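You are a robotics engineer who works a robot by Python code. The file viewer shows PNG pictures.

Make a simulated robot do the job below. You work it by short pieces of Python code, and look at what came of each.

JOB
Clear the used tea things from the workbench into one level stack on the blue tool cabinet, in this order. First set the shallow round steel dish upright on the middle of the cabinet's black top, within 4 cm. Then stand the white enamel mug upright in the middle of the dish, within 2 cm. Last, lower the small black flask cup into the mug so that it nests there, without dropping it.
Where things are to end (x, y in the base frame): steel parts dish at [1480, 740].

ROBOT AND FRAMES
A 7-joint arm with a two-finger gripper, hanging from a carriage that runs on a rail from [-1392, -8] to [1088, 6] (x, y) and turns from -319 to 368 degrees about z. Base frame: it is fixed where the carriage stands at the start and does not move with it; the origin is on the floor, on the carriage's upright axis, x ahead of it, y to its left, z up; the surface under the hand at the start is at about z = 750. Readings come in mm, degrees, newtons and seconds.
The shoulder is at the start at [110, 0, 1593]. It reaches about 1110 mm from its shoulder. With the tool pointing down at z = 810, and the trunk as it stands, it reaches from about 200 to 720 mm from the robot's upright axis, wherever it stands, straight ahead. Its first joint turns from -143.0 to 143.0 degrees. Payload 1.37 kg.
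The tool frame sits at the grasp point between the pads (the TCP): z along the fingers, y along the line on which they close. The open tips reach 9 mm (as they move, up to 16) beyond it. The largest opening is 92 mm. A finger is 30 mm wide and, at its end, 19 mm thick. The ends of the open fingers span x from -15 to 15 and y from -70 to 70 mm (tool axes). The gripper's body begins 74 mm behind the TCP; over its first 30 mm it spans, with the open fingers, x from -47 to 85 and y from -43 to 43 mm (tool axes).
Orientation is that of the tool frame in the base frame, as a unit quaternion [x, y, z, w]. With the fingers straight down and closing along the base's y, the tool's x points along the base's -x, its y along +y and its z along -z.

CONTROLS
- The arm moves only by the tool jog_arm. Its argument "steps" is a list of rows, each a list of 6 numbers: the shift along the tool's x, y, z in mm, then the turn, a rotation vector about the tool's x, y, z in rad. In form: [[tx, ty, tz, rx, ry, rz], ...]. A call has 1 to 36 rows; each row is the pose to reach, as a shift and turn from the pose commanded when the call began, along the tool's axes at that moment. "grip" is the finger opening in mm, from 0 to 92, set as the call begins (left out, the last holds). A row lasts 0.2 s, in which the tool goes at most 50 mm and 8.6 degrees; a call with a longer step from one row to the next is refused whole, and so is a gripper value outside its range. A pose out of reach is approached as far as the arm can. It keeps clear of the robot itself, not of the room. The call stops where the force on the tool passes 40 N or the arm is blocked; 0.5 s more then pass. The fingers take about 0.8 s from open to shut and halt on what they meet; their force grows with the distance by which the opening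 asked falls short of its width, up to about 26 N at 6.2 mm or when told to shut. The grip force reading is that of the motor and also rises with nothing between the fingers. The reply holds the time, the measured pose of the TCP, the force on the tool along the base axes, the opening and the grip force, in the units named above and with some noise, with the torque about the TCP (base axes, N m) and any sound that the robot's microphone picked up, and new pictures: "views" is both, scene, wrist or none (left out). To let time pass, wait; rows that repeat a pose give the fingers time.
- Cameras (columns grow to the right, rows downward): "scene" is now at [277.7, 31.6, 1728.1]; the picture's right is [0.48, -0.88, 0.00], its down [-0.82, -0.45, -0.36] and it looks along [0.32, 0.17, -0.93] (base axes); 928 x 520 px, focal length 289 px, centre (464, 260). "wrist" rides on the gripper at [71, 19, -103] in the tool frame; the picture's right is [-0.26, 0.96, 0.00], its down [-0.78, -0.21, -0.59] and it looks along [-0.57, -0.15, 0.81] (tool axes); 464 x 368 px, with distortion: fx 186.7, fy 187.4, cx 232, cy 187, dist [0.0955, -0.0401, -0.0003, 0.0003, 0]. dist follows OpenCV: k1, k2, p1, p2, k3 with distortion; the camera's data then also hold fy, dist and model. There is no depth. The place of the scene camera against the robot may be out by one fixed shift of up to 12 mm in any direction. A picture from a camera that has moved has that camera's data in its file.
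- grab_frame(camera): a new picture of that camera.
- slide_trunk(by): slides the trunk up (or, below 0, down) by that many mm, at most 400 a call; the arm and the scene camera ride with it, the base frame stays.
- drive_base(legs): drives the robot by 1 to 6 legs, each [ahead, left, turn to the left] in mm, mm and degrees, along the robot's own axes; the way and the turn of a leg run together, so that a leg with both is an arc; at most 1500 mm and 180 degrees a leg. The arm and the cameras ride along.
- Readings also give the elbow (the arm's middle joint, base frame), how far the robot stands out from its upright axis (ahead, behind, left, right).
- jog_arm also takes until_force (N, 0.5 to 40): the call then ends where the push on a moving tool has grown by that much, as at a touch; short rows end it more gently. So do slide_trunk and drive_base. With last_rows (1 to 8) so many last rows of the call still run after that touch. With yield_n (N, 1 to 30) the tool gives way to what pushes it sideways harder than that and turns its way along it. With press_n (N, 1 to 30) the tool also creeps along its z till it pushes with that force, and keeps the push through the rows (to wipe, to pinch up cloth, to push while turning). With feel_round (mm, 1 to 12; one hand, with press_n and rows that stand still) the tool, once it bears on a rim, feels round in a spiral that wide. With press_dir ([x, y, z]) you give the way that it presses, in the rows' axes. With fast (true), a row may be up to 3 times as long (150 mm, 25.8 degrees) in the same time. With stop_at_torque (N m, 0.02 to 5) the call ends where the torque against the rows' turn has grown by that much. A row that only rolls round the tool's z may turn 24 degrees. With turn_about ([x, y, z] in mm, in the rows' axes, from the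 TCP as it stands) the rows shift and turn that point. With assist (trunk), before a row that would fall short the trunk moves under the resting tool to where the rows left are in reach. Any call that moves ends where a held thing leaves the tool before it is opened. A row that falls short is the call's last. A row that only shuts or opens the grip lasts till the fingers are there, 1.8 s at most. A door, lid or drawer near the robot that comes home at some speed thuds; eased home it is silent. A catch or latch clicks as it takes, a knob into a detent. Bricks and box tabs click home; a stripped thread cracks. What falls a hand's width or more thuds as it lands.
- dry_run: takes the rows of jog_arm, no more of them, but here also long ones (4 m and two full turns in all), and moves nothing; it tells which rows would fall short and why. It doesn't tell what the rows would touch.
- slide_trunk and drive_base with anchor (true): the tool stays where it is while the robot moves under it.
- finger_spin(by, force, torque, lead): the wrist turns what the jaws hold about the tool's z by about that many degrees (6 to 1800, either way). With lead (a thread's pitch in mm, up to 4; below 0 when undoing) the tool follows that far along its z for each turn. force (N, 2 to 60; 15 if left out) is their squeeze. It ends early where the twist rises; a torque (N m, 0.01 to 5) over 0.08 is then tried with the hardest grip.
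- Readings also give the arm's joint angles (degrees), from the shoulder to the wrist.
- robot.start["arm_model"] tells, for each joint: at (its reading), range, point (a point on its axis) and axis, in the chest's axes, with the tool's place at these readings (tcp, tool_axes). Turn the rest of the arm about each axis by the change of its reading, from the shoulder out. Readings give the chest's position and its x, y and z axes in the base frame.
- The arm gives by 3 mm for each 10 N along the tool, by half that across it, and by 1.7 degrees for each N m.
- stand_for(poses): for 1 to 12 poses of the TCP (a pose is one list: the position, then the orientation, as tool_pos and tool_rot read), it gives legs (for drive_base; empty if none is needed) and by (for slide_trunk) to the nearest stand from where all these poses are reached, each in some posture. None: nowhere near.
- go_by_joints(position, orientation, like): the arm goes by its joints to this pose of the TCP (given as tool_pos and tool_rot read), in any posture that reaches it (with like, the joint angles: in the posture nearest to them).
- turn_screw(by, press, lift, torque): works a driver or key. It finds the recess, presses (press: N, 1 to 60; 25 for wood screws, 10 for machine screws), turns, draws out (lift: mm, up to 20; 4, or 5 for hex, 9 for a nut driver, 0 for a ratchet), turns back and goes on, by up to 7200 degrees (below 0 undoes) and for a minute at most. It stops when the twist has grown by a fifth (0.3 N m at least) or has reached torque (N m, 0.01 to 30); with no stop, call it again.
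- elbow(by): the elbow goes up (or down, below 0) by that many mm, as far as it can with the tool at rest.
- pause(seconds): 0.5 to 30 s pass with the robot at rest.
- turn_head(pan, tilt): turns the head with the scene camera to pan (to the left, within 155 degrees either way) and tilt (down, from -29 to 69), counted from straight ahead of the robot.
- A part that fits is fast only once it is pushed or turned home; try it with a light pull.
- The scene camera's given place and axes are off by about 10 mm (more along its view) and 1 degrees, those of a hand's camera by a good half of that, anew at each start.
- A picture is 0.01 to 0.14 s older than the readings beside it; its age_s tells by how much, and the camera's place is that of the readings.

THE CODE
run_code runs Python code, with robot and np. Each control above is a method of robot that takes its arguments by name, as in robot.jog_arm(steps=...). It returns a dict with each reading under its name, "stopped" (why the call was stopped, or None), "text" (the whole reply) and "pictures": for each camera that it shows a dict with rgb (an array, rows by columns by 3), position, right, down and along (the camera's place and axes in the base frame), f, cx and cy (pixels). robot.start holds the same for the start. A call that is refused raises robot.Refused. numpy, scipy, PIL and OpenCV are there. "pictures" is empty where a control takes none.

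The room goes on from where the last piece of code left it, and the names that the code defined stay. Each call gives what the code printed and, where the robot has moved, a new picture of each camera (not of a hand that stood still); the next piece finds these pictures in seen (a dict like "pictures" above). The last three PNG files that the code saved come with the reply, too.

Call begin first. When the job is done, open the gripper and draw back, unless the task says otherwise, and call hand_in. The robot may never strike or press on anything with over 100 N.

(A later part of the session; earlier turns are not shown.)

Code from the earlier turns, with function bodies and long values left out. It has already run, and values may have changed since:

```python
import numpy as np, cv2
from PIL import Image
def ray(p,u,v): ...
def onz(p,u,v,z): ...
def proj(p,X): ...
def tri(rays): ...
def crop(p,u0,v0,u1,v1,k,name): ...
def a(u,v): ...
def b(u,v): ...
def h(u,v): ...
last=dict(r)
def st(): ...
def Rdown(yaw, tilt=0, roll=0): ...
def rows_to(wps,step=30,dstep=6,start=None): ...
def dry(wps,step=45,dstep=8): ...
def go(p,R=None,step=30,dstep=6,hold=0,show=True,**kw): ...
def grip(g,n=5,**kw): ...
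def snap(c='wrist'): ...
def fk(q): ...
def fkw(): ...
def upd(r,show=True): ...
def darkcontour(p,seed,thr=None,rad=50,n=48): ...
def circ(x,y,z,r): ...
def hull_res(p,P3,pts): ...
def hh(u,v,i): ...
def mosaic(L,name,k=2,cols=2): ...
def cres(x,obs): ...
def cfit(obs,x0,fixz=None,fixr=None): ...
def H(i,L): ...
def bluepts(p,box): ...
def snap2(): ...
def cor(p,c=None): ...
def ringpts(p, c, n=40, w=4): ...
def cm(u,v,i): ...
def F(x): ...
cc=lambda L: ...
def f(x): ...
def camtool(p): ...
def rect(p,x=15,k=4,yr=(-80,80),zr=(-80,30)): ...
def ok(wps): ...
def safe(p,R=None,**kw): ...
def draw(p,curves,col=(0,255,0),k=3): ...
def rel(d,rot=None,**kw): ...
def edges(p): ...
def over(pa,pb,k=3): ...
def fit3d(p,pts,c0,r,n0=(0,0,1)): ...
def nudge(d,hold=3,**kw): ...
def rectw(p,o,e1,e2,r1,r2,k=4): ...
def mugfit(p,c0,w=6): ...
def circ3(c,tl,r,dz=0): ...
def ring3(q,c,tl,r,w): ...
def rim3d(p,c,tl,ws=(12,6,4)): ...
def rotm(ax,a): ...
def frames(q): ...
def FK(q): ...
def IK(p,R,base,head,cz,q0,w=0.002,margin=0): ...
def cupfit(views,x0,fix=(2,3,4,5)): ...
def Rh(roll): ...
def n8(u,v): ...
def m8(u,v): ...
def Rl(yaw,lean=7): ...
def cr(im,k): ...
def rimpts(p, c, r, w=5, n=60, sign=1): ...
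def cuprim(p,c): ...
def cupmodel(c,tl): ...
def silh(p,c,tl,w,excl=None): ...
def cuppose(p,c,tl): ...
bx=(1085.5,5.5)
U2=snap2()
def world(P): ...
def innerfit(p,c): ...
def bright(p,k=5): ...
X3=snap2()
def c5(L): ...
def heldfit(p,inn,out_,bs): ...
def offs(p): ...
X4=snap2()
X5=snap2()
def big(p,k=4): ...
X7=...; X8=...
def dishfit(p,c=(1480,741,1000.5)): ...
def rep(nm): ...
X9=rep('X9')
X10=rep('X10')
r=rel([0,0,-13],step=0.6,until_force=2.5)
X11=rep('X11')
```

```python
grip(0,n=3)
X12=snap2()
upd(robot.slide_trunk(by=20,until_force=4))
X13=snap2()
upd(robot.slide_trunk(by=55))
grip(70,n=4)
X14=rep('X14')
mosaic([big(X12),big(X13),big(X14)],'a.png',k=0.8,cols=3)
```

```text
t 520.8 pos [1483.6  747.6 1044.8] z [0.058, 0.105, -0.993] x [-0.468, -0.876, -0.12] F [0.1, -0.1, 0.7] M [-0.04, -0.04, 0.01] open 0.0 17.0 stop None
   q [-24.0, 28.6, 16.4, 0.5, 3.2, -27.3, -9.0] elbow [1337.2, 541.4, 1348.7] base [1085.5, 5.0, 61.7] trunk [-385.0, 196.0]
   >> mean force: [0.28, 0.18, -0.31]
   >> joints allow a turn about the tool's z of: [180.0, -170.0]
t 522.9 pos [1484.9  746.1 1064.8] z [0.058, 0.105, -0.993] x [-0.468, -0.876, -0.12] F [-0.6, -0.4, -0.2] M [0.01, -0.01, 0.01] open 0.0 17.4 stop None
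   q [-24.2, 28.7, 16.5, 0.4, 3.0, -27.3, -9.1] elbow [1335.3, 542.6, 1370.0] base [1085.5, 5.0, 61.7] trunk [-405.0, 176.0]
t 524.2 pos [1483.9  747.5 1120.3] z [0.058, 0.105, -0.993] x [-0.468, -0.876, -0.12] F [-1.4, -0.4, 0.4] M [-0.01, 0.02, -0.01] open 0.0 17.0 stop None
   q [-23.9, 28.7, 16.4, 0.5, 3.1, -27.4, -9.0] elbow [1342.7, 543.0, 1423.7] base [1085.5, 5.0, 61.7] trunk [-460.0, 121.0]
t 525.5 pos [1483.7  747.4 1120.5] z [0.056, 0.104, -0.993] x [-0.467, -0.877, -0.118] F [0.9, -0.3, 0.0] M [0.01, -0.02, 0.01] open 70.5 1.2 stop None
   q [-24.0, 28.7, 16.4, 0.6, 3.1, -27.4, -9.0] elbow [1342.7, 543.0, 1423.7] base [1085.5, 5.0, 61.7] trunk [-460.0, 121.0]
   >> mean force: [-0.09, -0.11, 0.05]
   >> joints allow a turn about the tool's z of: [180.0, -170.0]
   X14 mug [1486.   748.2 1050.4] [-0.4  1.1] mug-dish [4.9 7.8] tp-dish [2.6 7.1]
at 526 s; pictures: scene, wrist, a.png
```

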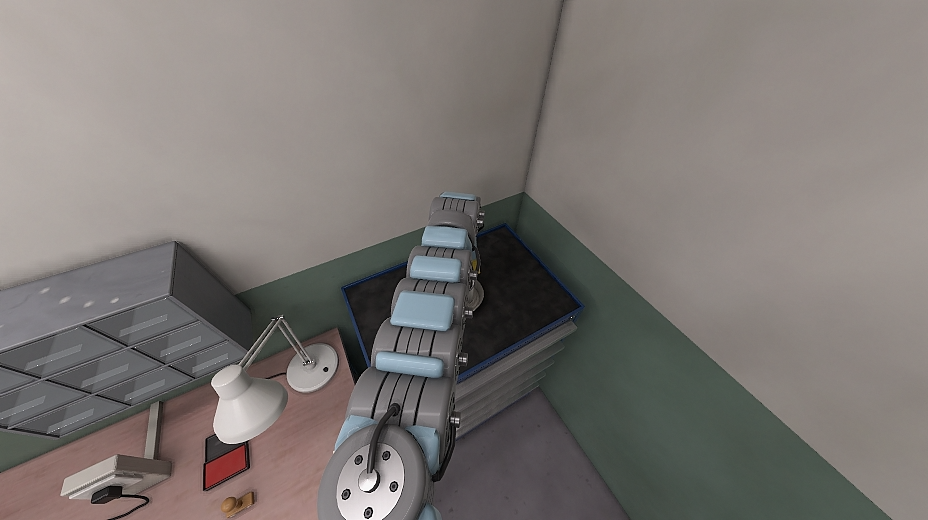

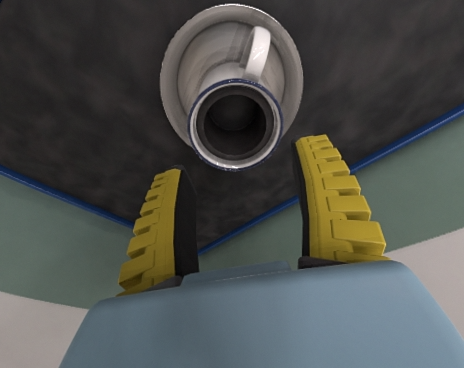

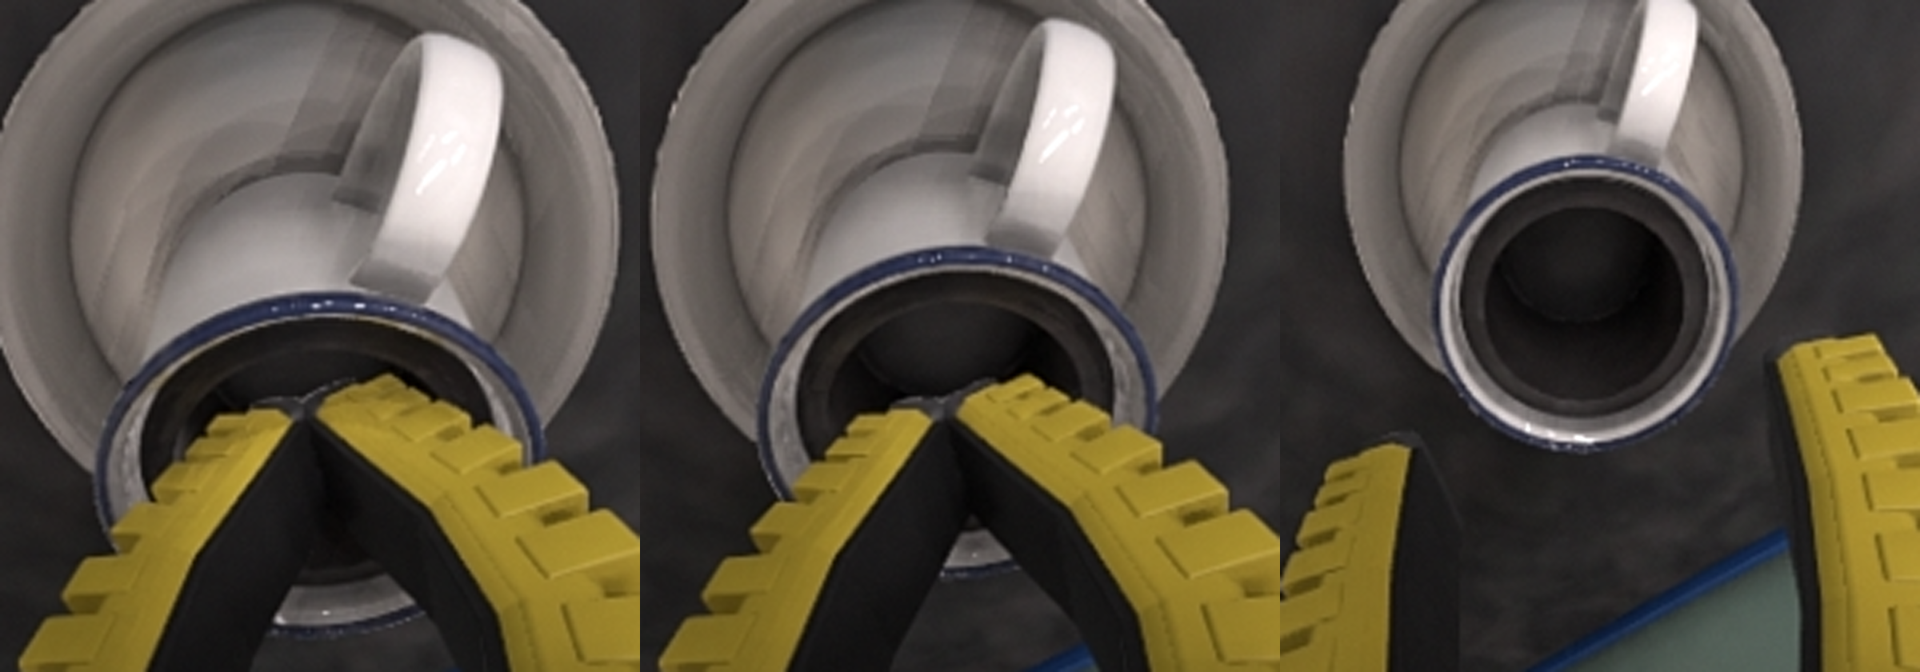

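```python
upd(robot.slide_trunk(by=95))
cz=last['chest position'][2]
Pt=[1440,520,1170];Rt=Rdown(62,-40)
qa=np.array(last['joint angles']);qb,e1,e2=IK(Pt,Rt,bx,61.7,cz,np.array([-10,3,20,28,50,-25,20.]),margin=1);print(qb,e1,e2)
path=np.array([world(FK(qa+(qb-qa)*t)[2]) for t in np.linspace(0,1,9)]);print(path[:,-1]);print(path.reshape(-1,3).min(0),path.reshape(-1,3).max(0))
if e1<1 and path[:,-1,2].min()>1140:
    upd(robot.go_by_joints(position=Pt,orientation=Rt.as_quat().tolist(),like=qb.tolist()))
    grip(92,n=3)
    safe([1400,580,1100],Rdown(62,-30),step=12,hold=3)
    Z1=snap2()
    c,tl,e,n=rim3d(Z1,np.array([1485,748.5,1050.5]),[0,0],ws=(5,3,3));print('mug',c,tl,e,n)
    crop(Z1,170,90,300,220,8,'a.png')
```

```text
t 527.7 pos [1483.9  746.  1215.6] z [0.058, 0.102, -0.993] x [-0.468, -0.876, -0.117] F [0.4, 0.4, 1.0] M [0.01, -0.01, -0.02] open 70.5 1.5 stop None
   q [-24.1, 28.7, 16.5, 0.6, 3.1, -27.4, -9.1] elbow [1335.5, 544.5, 1516.9] base [1085.5, 5.0, 61.7] trunk [-555.0, 26.0]
[ 10.6   1.   25.8  34.3  44.8 -28.   26.4] 1.9645539582852838e-05 1.465919964975223e-06
[[1485.9  745.6 1215.8]
 [1570.9  722.3 1213.1]
 [1636.5  689.1 1218.7]
 [1676.2  653.4 1228.2]
 [1686.6  620.8 1235.2]
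 [1666.8  593.8 1234.1]
 [1617.7  571.3 1221.5]
 [1541.1  549.  1198.2]
 [1439.5  521.6 1169.9]]
[1137.8   62.2 1169.9] [1686.6  745.6 1720.2]
t 533.3 pos [1440.6  521.5 1169.8] z [0.303, 0.568, -0.765] x [-0.358, -0.676, -0.644] F [0.3, 0.6, 0.1] M [-0.04, -0.03, -0.02] open 70.5 1.4 stop None
   q [11.4, 0.8, 24.3, 34.4, 42.9, -28.3, 24.3] elbow [1348.6, 161.2, 1286.2] base [1085.5, 5.0, 61.7] trunk [-555.0, 26.0]
t 534.2 pos [1440.6  521.5 1169.8] z [0.302, 0.566, -0.767] x [-0.358, -0.678, -0.642] F [-0.9, -0.4, -0.2] M [0.02, 0.01, -0.02] open 92.1 0.0 stop None
   q [11.4, 0.8, 24.3, 34.4, 42.9, -28.3, 24.2] elbow [1348.6, 161.2, 1286.2] base [1085.5, 5.0, 61.7] trunk [-555.0, 26.0]
   >> mean force: [0.14, 0.18, 0.05]
   >> joints allow a turn about the tool's z of: [230.0, -210.0]
t 536.9 pos [1398.2  580.  1100.1] z [0.232, 0.443, -0.866] x [-0.409, -0.763, -0.501] F [0.3, -0.4, 0.1] M [0.03, -0.01, 0.02] open 92.1 0.1 stop None
   q [-9.2, 2.3, 21.5, 29.2, 34.9, -29.6, 26.1] elbow [1331.3, 243.4, 1268.4] base [1085.5, 5.0, 61.7] trunk [-555.0, 26.0]
   >> mean force: [0.02, 0.11, 0.05]
   >> joints allow a turn about the tool's z of: [210.0, -210.0]
mug [1478.2  733.9 1056.3] [-0.2 -0.9] 1.6330973312583639 40
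at 537 s; pictures: scene, wrist, a.png
```

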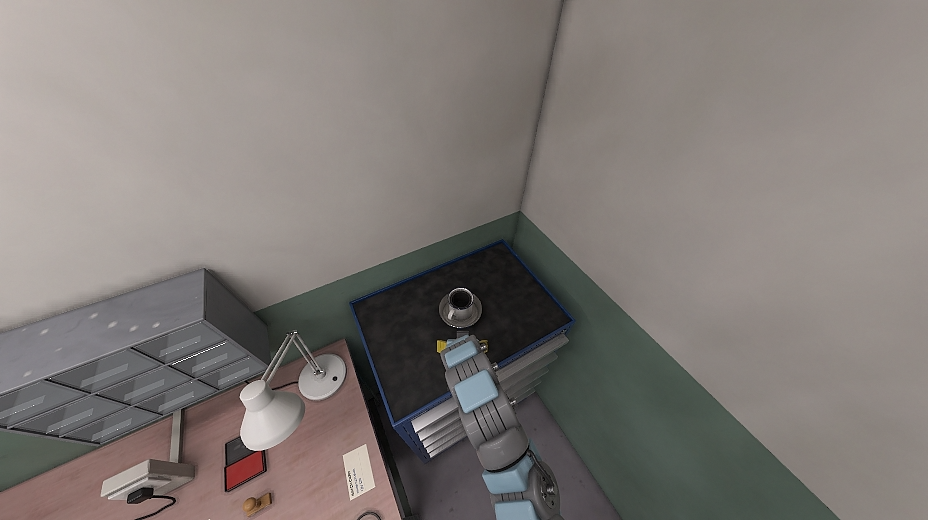

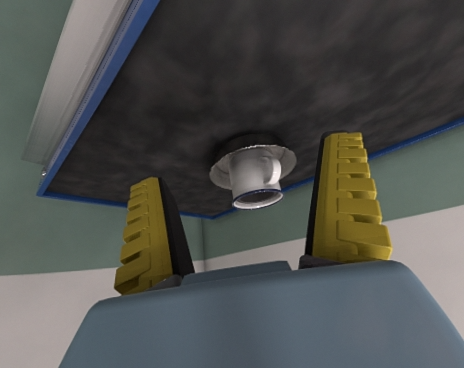

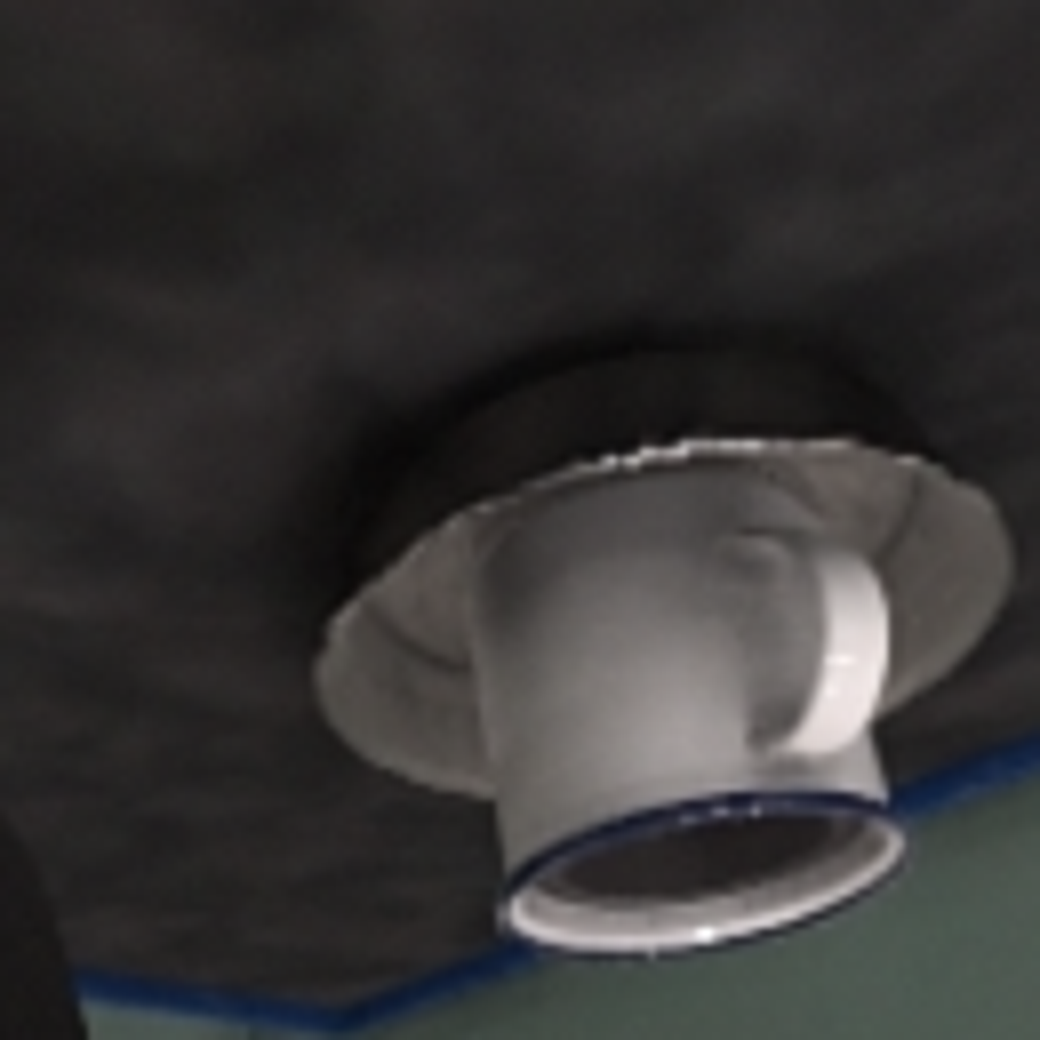

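```python
im=draw(Z1,[circ(1485.3,748.5,1050.6,43.4),circ(1480.3,740.7,1000.5,74.8)],k=8)
Image.fromarray(im[720:1760,1360:2400]).save('a.png')
safe([1440,420,1120],Rdown(62,-45),step=15,hold=1)
upd(robot.pause(seconds=3))
r=upd(robot.turn_head(pan=65,tilt=60),show=False);Sf=r['pictures']['scene']
Image.fromarray(Sf['rgb']).resize((1856,1040),Image.BICUBIC).save('b.png')
r=upd(robot.turn_head(pan=10,tilt=50),show=False)
```

```text
t 539.9 pos [1442.   418.3 1119.8] z [0.334, 0.623, -0.707] x [-0.331, -0.625, -0.707] F [-0.2, 0.7, 0.1] M [0.02, 0.02, 0.02] open 92.1 0.0 stop None
   q [28.4, -4.6, 29.2, 35.5, 46.3, -20.4, 16.9] elbow [1300.0, 43.6, 1271.3] base [1085.5, 5.0, 61.7] trunk [-555.0, 26.0]
   >> joints allow a turn about the tool's z of: [230.0, -200.0]
t 542.9 pos [1442.2  418.3 1119.9] z [0.336, 0.624, -0.705] x [-0.329, -0.624, -0.709] F [-1.1, 0.6, 0.2] M [-0.01, -0.02, 0.03] open 92.1 0.0 stop None
   q [28.4, -4.6, 29.2, 35.5, 46.3, -20.4, 16.9] elbow [1300.0, 43.6, 1271.3] base [1085.5, 5.0, 61.7] trunk [-555.0, 26.0]
   >> mean force: [-0.06, 0.04, -0.16]
at 546 s; pictures: scene, wrist, a.png, b.png
```

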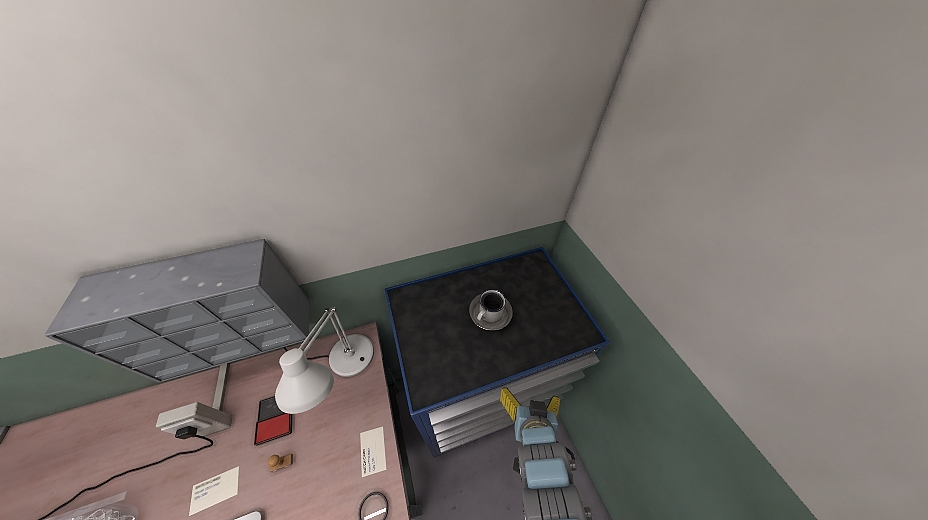

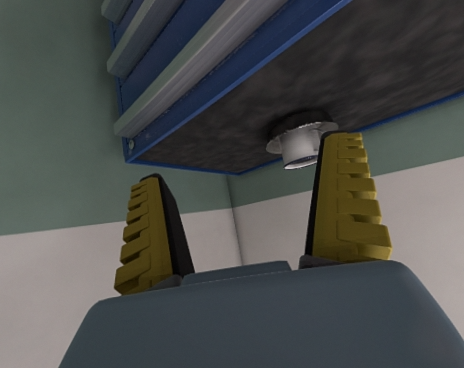

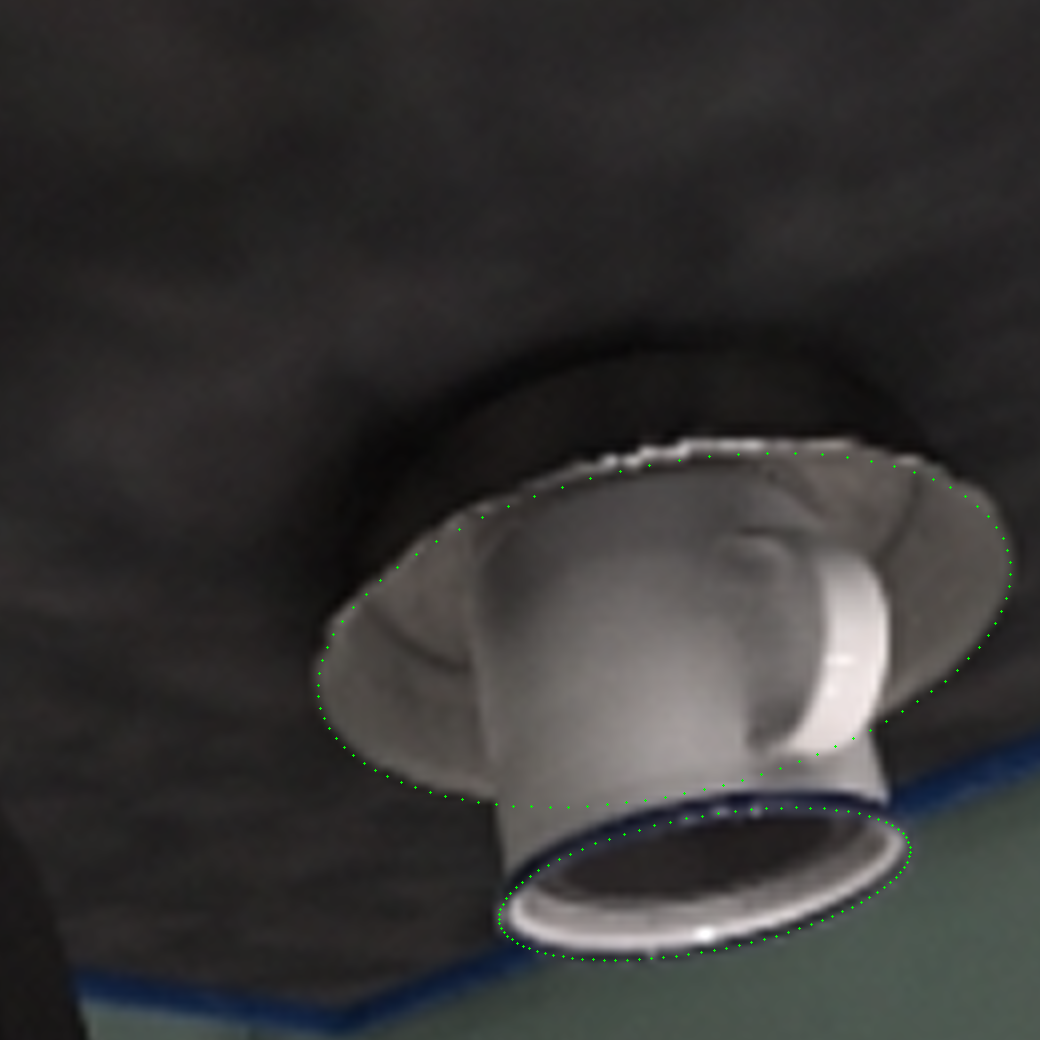

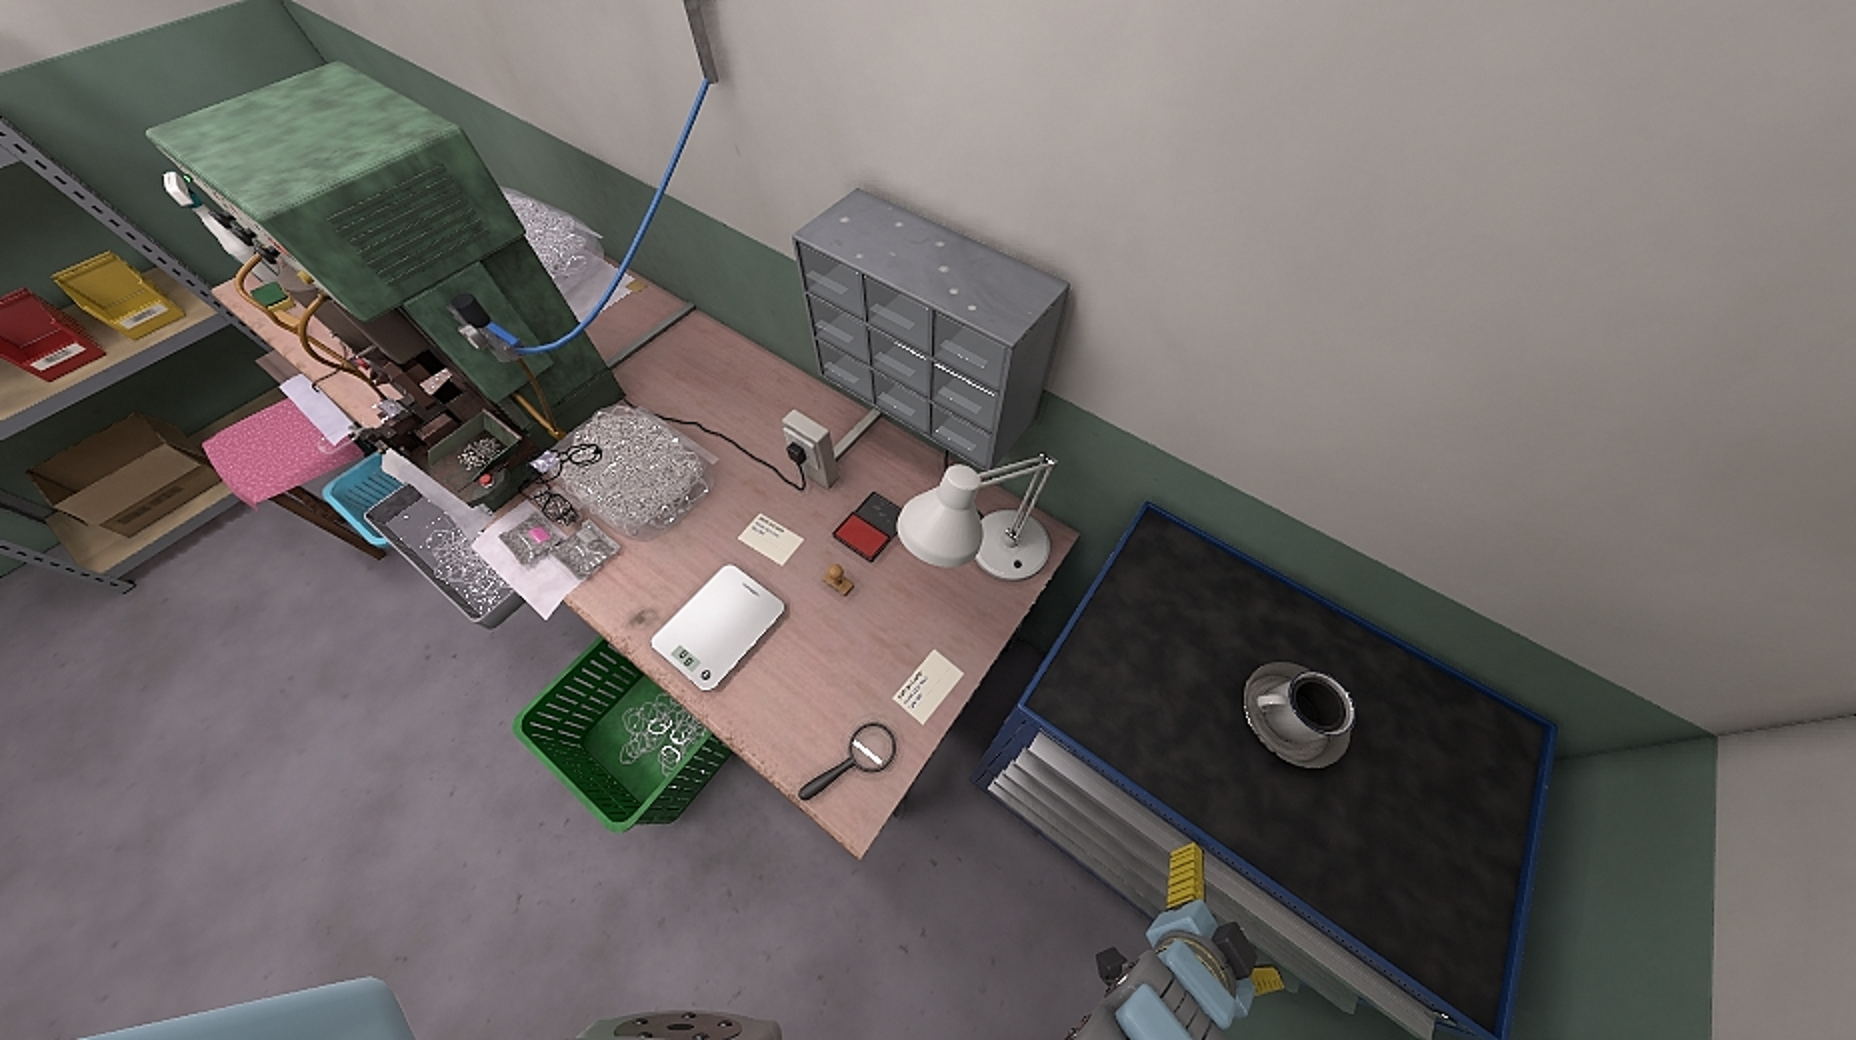

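Request:
hand_in()

```text
Handed in.
```

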